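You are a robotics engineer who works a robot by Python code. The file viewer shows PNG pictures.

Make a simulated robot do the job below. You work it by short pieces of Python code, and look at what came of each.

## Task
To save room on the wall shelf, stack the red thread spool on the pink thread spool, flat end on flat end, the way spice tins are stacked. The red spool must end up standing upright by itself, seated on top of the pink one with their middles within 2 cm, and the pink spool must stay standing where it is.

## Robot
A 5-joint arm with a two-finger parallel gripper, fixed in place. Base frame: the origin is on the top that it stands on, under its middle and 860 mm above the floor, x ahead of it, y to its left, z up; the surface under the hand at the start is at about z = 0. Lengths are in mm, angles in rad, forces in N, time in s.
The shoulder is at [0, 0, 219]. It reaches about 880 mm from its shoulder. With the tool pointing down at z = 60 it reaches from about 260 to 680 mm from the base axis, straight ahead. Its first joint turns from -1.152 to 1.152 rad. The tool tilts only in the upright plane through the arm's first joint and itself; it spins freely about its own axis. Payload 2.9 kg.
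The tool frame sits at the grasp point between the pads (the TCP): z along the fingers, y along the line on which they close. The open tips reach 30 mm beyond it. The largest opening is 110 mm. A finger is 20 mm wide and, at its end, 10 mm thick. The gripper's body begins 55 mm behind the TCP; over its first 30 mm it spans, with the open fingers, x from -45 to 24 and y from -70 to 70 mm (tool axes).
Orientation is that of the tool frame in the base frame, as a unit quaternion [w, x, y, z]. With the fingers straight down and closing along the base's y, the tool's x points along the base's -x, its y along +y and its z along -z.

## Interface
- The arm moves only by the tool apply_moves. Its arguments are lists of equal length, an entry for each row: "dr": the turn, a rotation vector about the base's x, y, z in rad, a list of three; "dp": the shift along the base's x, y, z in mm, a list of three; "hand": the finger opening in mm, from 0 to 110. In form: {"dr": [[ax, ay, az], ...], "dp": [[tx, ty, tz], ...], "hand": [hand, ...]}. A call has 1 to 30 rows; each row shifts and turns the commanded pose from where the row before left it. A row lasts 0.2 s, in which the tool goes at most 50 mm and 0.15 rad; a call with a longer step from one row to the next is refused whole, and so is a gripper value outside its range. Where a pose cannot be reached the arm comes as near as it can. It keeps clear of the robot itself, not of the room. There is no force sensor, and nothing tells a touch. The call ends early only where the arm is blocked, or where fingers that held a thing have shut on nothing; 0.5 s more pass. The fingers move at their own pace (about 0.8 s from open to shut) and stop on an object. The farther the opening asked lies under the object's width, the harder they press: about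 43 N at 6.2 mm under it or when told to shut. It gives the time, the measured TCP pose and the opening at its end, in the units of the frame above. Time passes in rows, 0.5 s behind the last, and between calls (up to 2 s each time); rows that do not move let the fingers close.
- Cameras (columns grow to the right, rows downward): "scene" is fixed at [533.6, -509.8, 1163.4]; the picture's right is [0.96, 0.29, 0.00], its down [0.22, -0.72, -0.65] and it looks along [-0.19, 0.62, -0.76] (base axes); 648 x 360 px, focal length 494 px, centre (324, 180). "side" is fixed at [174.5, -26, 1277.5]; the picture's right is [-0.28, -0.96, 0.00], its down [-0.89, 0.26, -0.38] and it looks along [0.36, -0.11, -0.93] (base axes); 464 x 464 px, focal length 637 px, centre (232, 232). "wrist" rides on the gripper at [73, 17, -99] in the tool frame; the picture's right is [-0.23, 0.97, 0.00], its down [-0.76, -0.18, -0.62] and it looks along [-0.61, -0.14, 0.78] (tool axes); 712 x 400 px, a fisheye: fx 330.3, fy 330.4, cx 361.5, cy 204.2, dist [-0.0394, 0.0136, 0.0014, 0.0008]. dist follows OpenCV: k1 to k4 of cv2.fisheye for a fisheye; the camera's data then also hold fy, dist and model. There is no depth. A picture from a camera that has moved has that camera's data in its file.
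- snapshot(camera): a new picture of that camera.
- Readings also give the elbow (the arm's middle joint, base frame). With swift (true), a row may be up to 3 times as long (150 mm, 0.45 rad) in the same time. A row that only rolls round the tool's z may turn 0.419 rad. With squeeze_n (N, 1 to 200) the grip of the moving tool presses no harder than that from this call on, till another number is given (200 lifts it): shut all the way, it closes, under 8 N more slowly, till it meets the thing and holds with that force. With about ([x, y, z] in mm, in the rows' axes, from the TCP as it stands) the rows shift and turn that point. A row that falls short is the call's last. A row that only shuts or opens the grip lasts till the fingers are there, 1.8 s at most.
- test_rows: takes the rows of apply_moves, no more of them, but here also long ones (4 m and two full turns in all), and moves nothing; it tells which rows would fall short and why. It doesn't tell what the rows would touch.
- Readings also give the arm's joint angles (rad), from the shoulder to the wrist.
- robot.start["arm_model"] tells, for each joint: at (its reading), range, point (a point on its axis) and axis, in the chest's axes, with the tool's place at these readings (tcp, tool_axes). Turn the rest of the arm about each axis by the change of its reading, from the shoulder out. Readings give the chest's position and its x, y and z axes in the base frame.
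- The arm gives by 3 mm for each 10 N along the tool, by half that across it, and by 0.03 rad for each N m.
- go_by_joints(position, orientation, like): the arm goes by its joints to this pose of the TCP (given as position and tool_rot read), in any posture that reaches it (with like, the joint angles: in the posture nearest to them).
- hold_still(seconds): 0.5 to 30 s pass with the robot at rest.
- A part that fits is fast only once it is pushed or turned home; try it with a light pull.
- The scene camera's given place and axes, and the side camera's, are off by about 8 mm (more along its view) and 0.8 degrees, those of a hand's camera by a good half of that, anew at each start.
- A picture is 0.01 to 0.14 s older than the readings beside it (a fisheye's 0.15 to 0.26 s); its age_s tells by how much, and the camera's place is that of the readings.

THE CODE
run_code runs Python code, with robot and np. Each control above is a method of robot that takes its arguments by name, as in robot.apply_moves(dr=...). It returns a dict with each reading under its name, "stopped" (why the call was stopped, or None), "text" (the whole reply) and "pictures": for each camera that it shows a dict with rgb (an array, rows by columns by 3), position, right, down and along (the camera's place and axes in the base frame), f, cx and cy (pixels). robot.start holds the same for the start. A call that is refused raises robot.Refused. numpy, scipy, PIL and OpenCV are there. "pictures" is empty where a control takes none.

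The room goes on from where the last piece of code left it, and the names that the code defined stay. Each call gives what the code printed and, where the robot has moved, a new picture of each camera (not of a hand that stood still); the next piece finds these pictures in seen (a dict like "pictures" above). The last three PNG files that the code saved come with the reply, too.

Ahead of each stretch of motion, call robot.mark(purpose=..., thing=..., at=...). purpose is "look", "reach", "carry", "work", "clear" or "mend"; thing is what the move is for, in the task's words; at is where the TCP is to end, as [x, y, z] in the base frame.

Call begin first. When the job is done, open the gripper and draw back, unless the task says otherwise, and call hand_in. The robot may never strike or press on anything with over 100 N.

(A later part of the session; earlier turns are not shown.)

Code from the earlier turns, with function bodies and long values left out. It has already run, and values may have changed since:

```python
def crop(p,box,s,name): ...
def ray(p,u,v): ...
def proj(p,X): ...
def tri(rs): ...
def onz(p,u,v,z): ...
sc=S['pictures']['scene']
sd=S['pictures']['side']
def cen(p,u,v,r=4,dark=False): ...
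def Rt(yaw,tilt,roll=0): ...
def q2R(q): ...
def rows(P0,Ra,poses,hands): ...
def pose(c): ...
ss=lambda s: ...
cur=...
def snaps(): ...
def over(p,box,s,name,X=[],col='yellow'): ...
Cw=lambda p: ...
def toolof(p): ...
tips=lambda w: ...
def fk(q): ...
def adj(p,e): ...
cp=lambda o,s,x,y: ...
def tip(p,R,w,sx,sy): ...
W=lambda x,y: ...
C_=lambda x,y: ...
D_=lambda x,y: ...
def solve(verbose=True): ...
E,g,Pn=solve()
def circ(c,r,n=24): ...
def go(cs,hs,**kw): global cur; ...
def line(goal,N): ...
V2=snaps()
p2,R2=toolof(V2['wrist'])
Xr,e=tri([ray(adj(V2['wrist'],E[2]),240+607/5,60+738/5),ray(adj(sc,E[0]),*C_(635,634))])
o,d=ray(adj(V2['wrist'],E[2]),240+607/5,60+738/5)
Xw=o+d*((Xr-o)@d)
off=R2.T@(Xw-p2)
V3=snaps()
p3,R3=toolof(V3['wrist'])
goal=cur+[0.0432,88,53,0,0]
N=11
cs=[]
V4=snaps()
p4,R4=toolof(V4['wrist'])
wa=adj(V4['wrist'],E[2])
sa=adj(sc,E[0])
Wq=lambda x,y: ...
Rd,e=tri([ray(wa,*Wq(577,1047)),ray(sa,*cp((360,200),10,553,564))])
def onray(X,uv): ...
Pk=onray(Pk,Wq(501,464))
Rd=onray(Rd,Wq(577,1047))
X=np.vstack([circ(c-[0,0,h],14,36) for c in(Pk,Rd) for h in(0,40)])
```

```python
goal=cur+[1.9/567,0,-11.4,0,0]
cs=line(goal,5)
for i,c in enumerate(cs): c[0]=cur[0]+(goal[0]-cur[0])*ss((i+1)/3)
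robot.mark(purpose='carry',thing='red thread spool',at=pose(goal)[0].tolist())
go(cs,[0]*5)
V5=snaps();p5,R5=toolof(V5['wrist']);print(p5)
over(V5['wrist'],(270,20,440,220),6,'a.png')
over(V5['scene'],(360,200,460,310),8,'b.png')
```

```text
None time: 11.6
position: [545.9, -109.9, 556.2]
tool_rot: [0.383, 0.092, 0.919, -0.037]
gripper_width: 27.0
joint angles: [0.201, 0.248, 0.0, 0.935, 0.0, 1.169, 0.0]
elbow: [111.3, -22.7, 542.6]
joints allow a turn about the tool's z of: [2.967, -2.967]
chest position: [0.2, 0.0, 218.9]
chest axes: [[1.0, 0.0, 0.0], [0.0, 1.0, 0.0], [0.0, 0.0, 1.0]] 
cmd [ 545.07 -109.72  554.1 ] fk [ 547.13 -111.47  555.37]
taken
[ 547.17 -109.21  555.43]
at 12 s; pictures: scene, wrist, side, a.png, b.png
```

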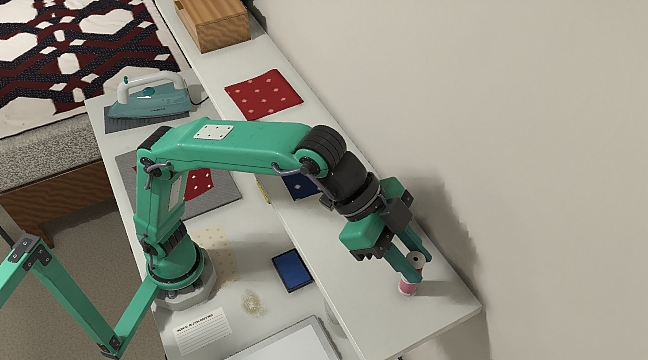

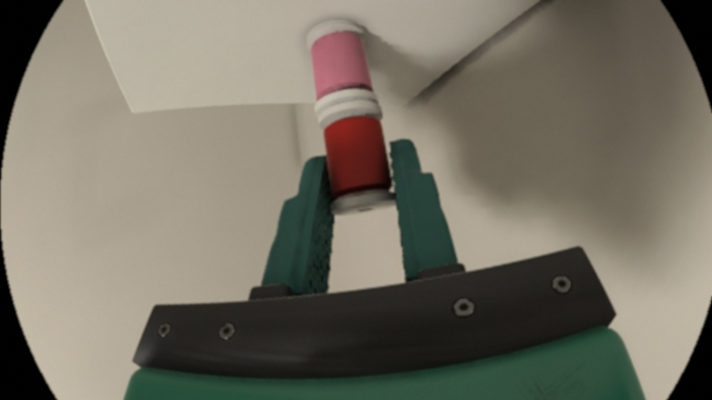

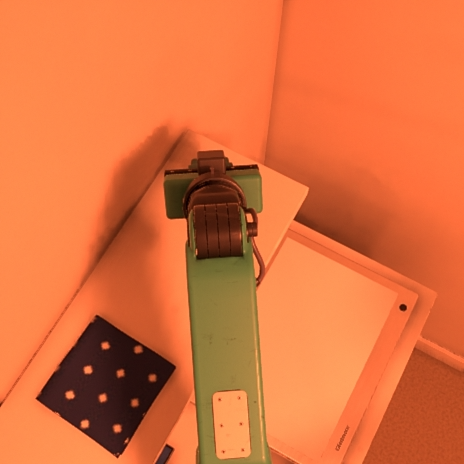

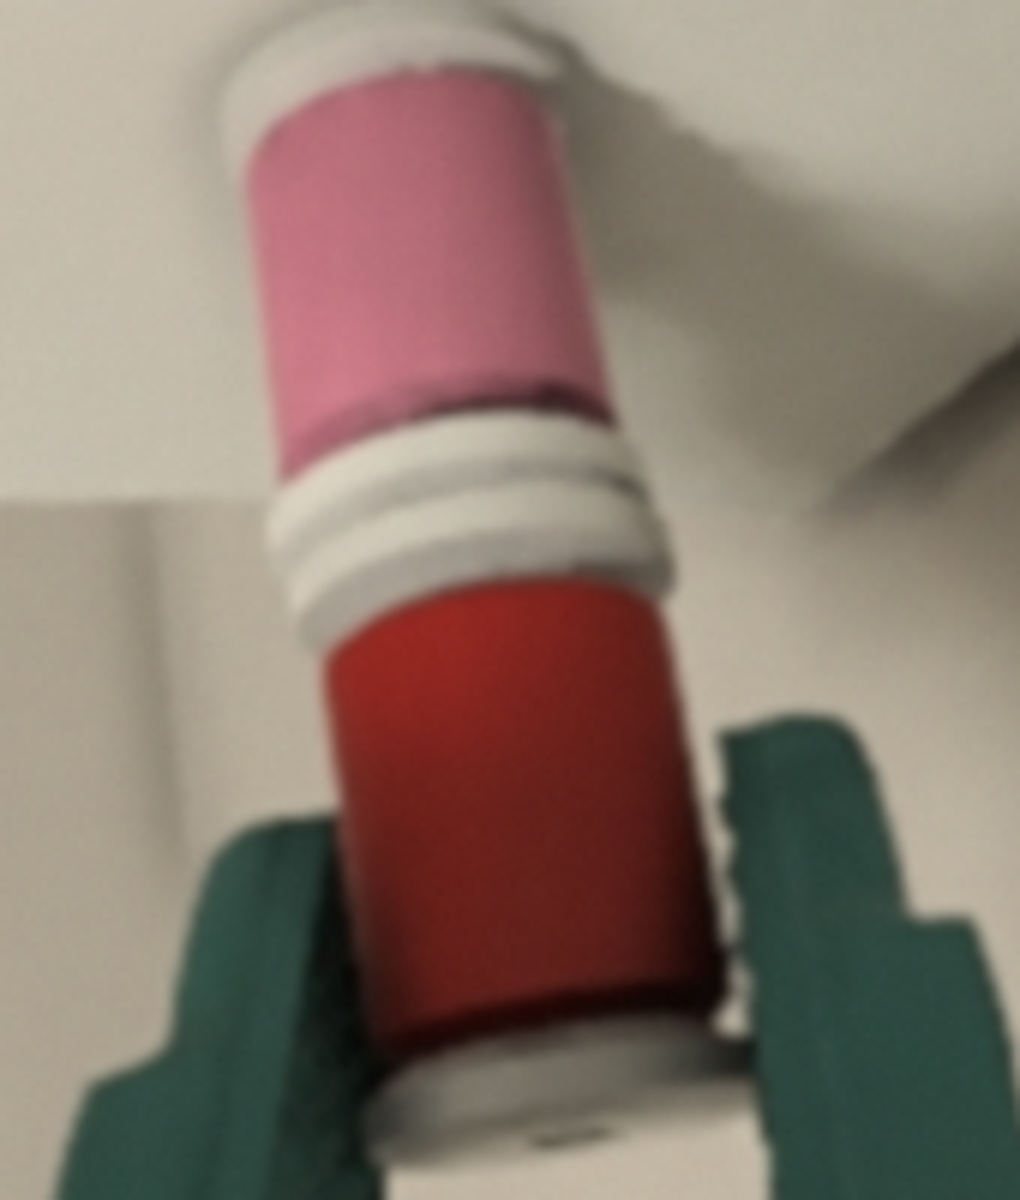

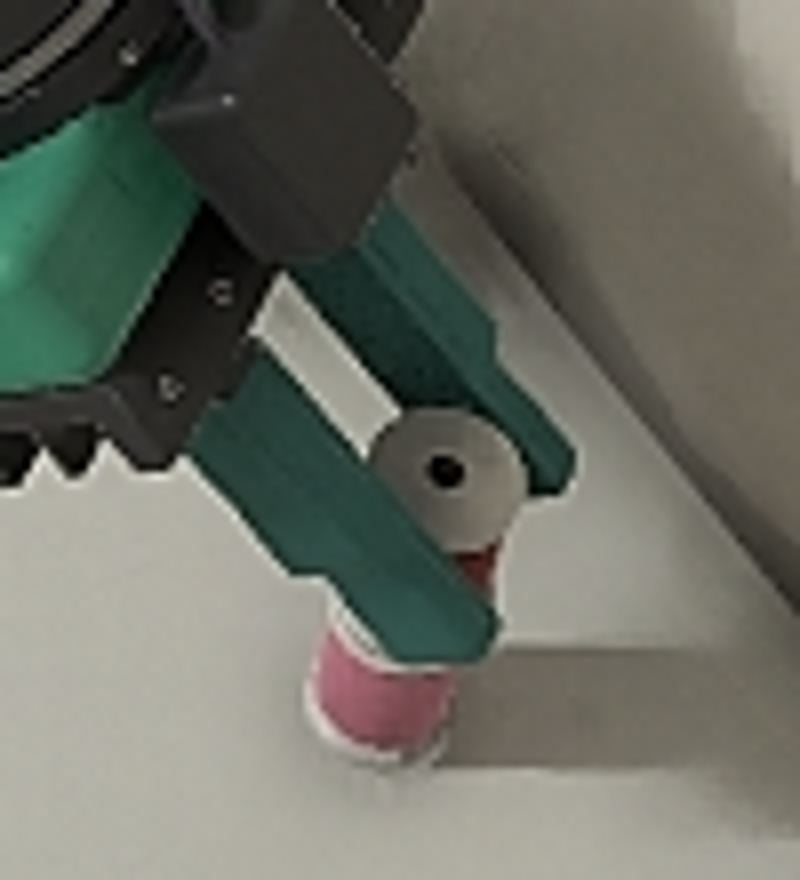

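```python
goal=cur+[0,-0.6,-1.2,0,0]
robot.mark(purpose='carry',thing='red thread spool',at=pose(goal)[0].tolist())
go([goal],[0])
over(robot.snapshot(camera='wrist')['pictures']['wrist'],(270,20,440,220),5,'a.png')
robot.mark(purpose='clear',thing='red thread spool',at=pose(goal)[0].tolist())
go([goal]*3,[33,44,58])
V6=snaps()
over(V6['wrist'],(270,20,470,220),5,'b.png')
```

```text
None time: 12.2
position: [544.4, -110.2, 555.6]
tool_rot: [0.384, 0.092, 0.918, -0.038]
gripper_width: 27.0
joint angles: [0.201, 0.239, 0.0, 0.948, 0.0, 1.162, 0.0]
elbow: [106.9, -24.5, 541.7]
joints allow a turn about the tool's z of: [2.967, -2.967]
chest position: [0.2, 0.0, 218.9]
chest axes: [[1.0, 0.0, 0.0001], [0.0, 1.0, 0.0], [-0.0001, 0.0, 1.0]] 
cmd [ 544.48 -109.6   552.9 ] fk [ 545.31 -111.09  555.58]
None time: 13.6
position: [545.5, -110.9, 553.0]
tool_rot: [0.381, 0.091, 0.919, -0.039]
gripper_width: 58.0
joint angles: [0.201, 0.241, 0.0, 0.953, 0.0, 1.162, -0.003]
elbow: [106.9, -24.5, 541.7]
joints allow a turn about the tool's z of: [2.967, -2.967]
chest position: [0.2, 0.0, 218.9]
chest axes: [[1.0, 0.0, 0.0], [0.0, 1.0, 0.0], [0.0, 0.0, 1.0]] 
cmd [ 544.48 -109.6   552.9 ] fk [ 546.02 -111.24  552.23]
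taken
at 14 s; pictures: scene, wrist, side, a.png, b.png
```

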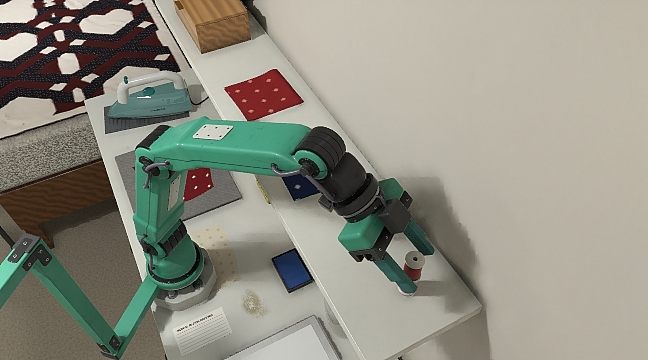

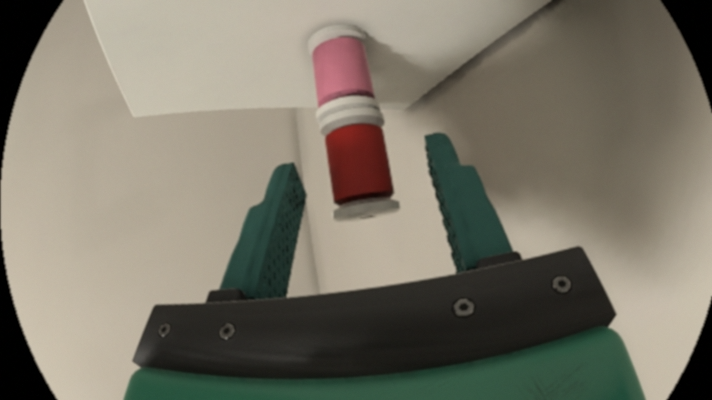

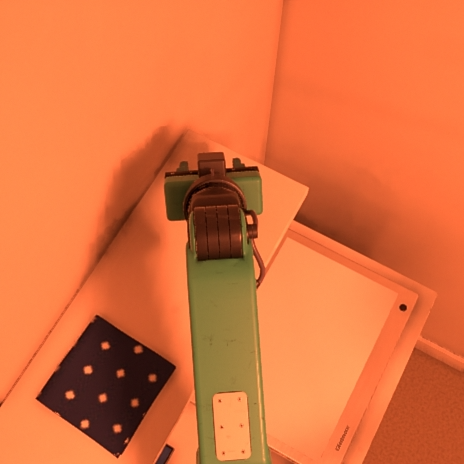

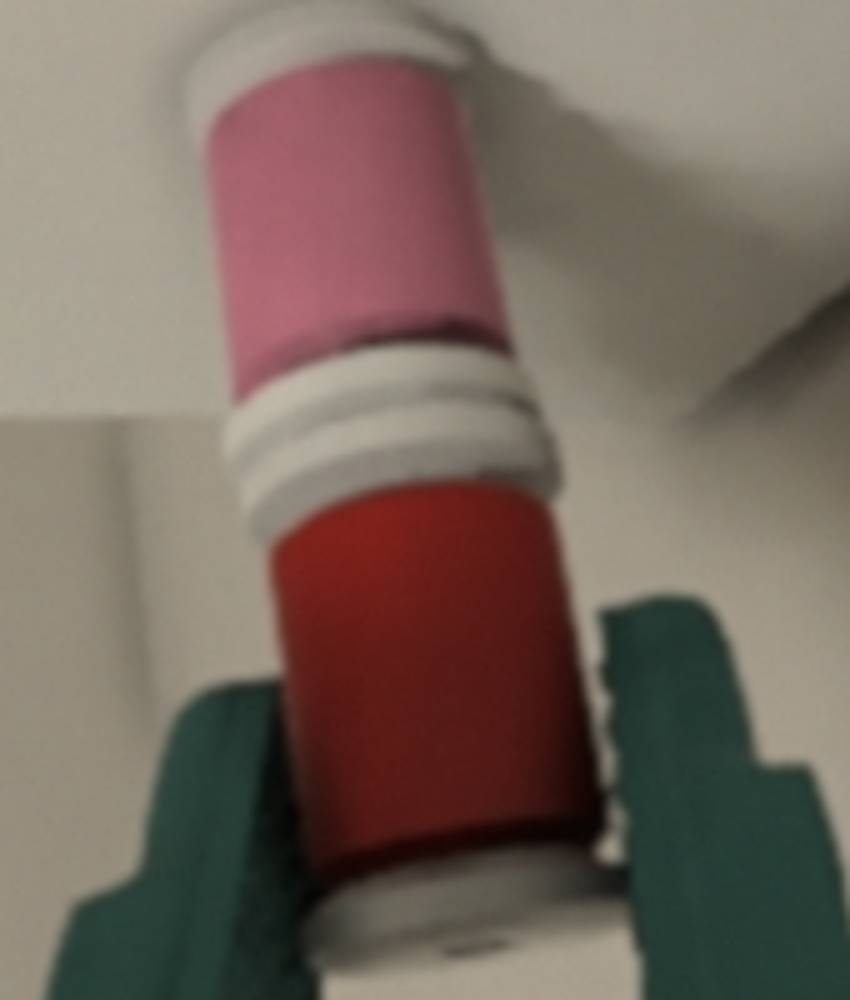

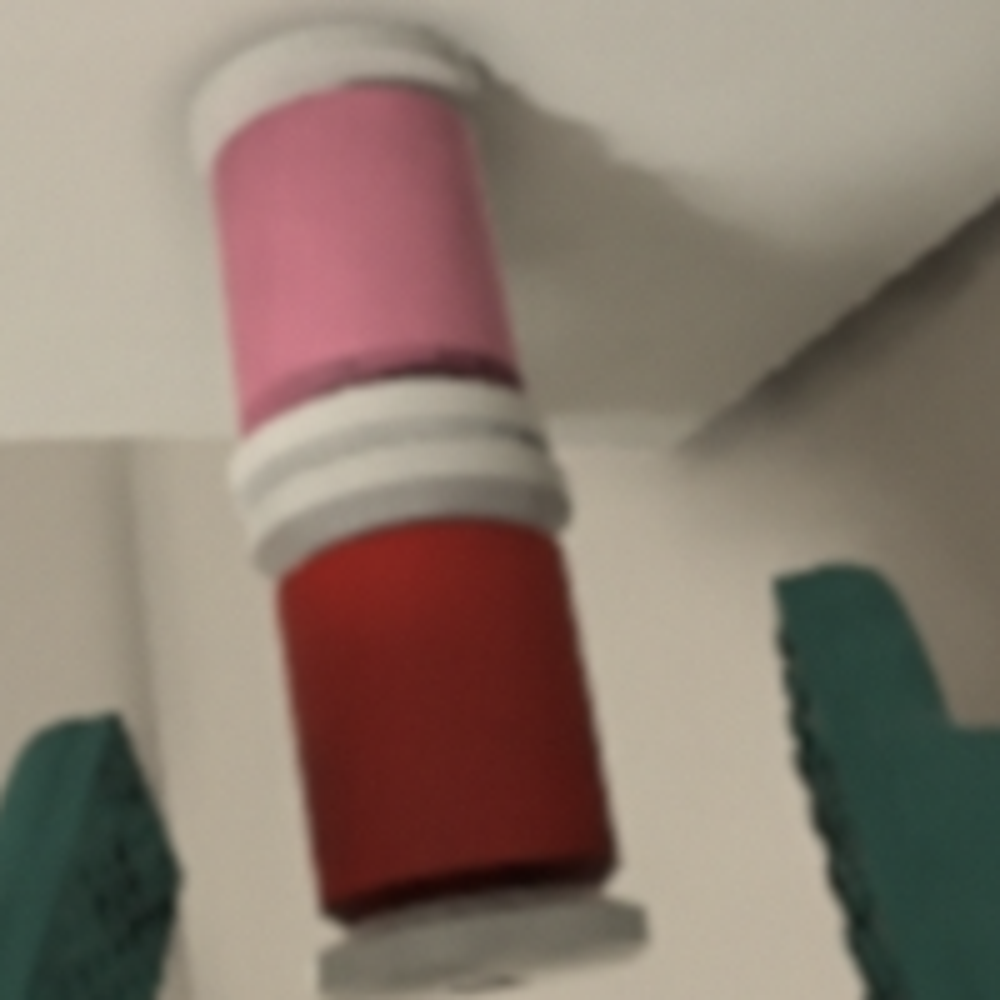

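```python
goal=cur+[0,-110,65,0,0]
robot.mark(purpose='clear',thing='red thread spool',at=pose(goal)[0].tolist())
go(line(goal,7),[58]*7)
V7=snaps()
a=cen(V7['scene'],*proj(sa,Pn['pink']+[1,0,43])[0],4,True);sda=adj(sd,E[1])
b=cen(V7['side'],*proj(sda,Pn['pink']+[1,0,43])[0],4,True)
Xf,e=tri([ray(sa,*a),ray(sda,*b)]);print(Xf,e,Xf-Pn['pink'])
over(V7['wrist'],(270,0,470,190),5,'a.png')
over(adj(V7['scene'],E[0]),(360,230,460,310),8,'b.png',circ(Pn['pink']-[0,0,42],14))
```

```text
None time: 15.4
position: [439.6, -89.0, 618.3]
tool_rot: [0.381, 0.091, 0.919, -0.039]
gripper_width: 58.0
joint angles: [0.201, 0.005, 0.0, 1.021, 0.0, 1.33, -0.003]
elbow: [28.7, -7.3, 557.7]
joints allow a turn about the tool's z of: [2.967, -2.967]
chest position: [0.2, 0.0, 218.9]
chest axes: [[1.0, 0.0, 0.0], [0.0, 1.0, 0.0], [0.0, 0.0, 1.0]] 
cmd [436.64 -87.9  617.9 ] fk [439.84 -89.6  617.78]
taken
[ 556.29 -111.07  554.23] [np.float64(0.014010058348819757), np.float64(0.014010058348691231)] [ 0.2   0.27 43.14]
at 15 s; pictures: scene, wrist, side, a.png, b.png
```

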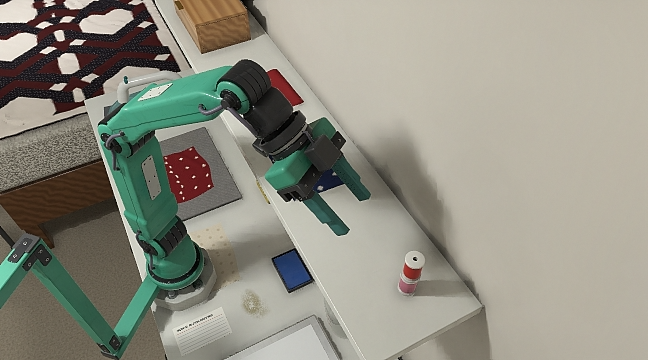

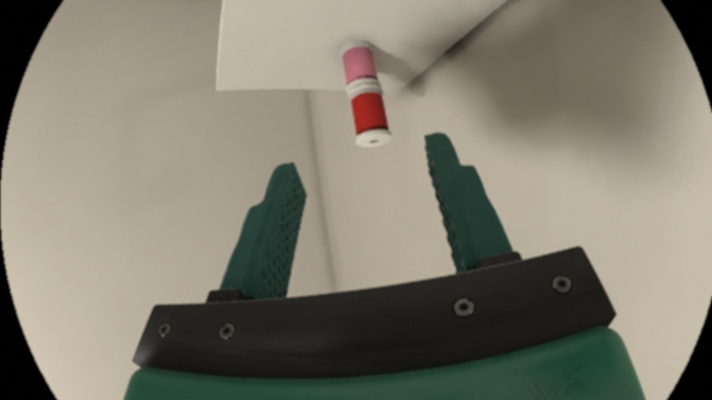

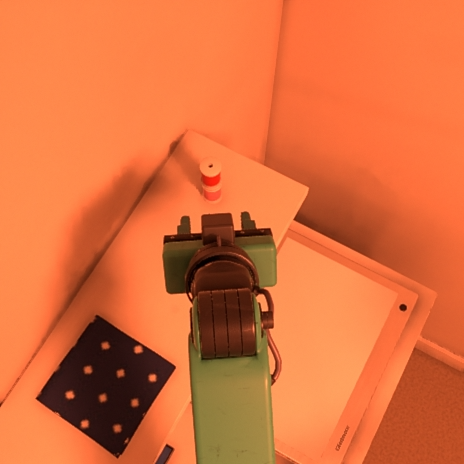

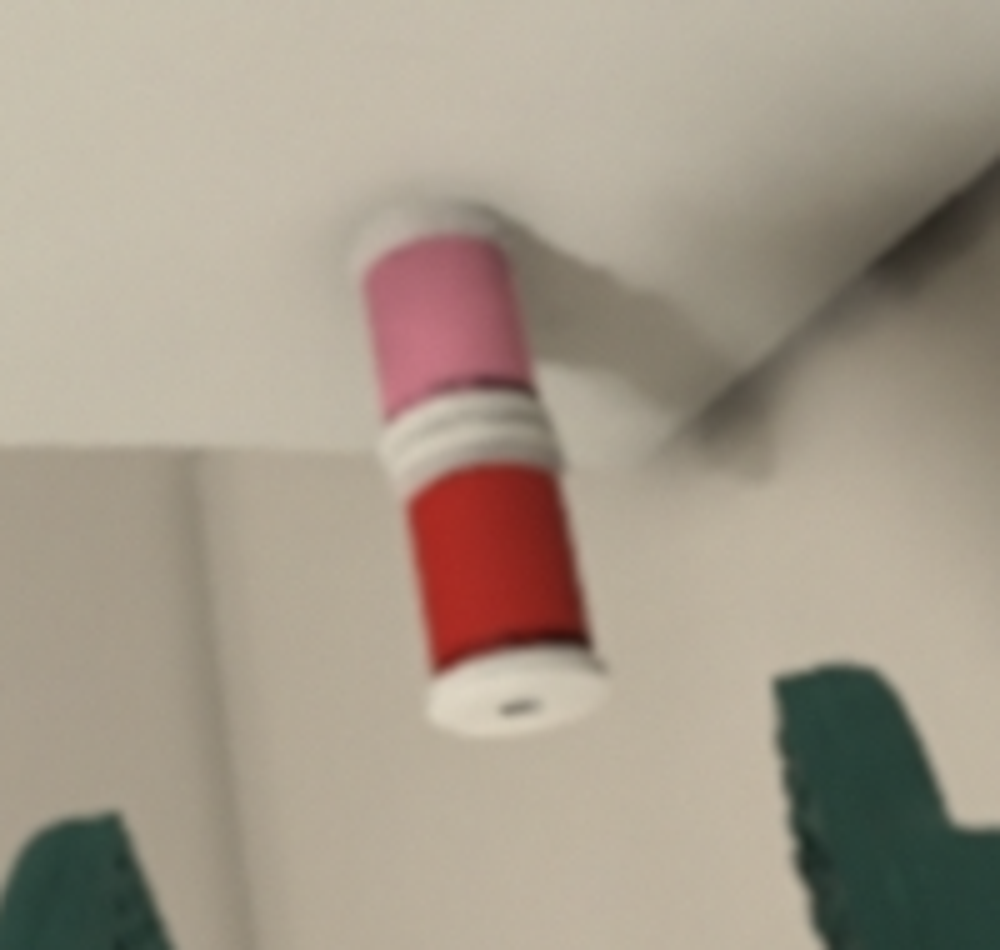

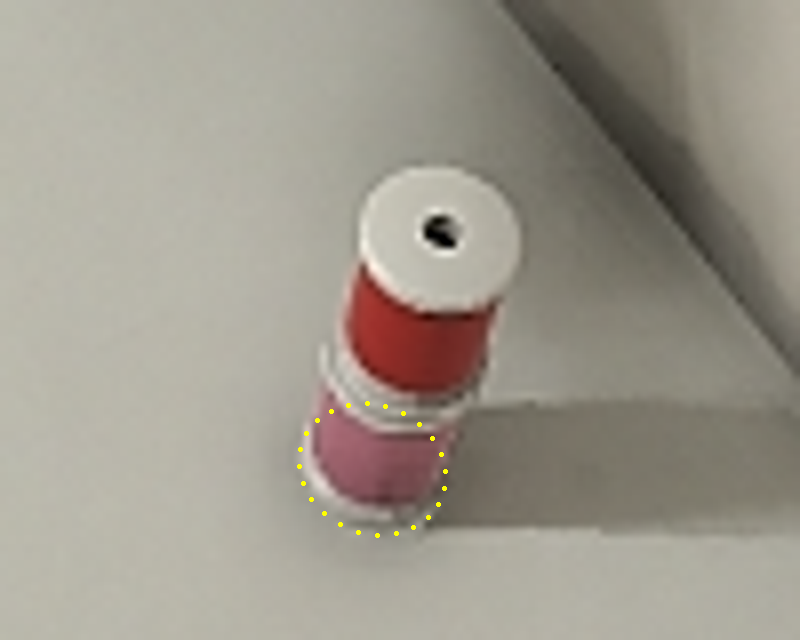

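Request:
hand_in()

```text
Handed in.
```

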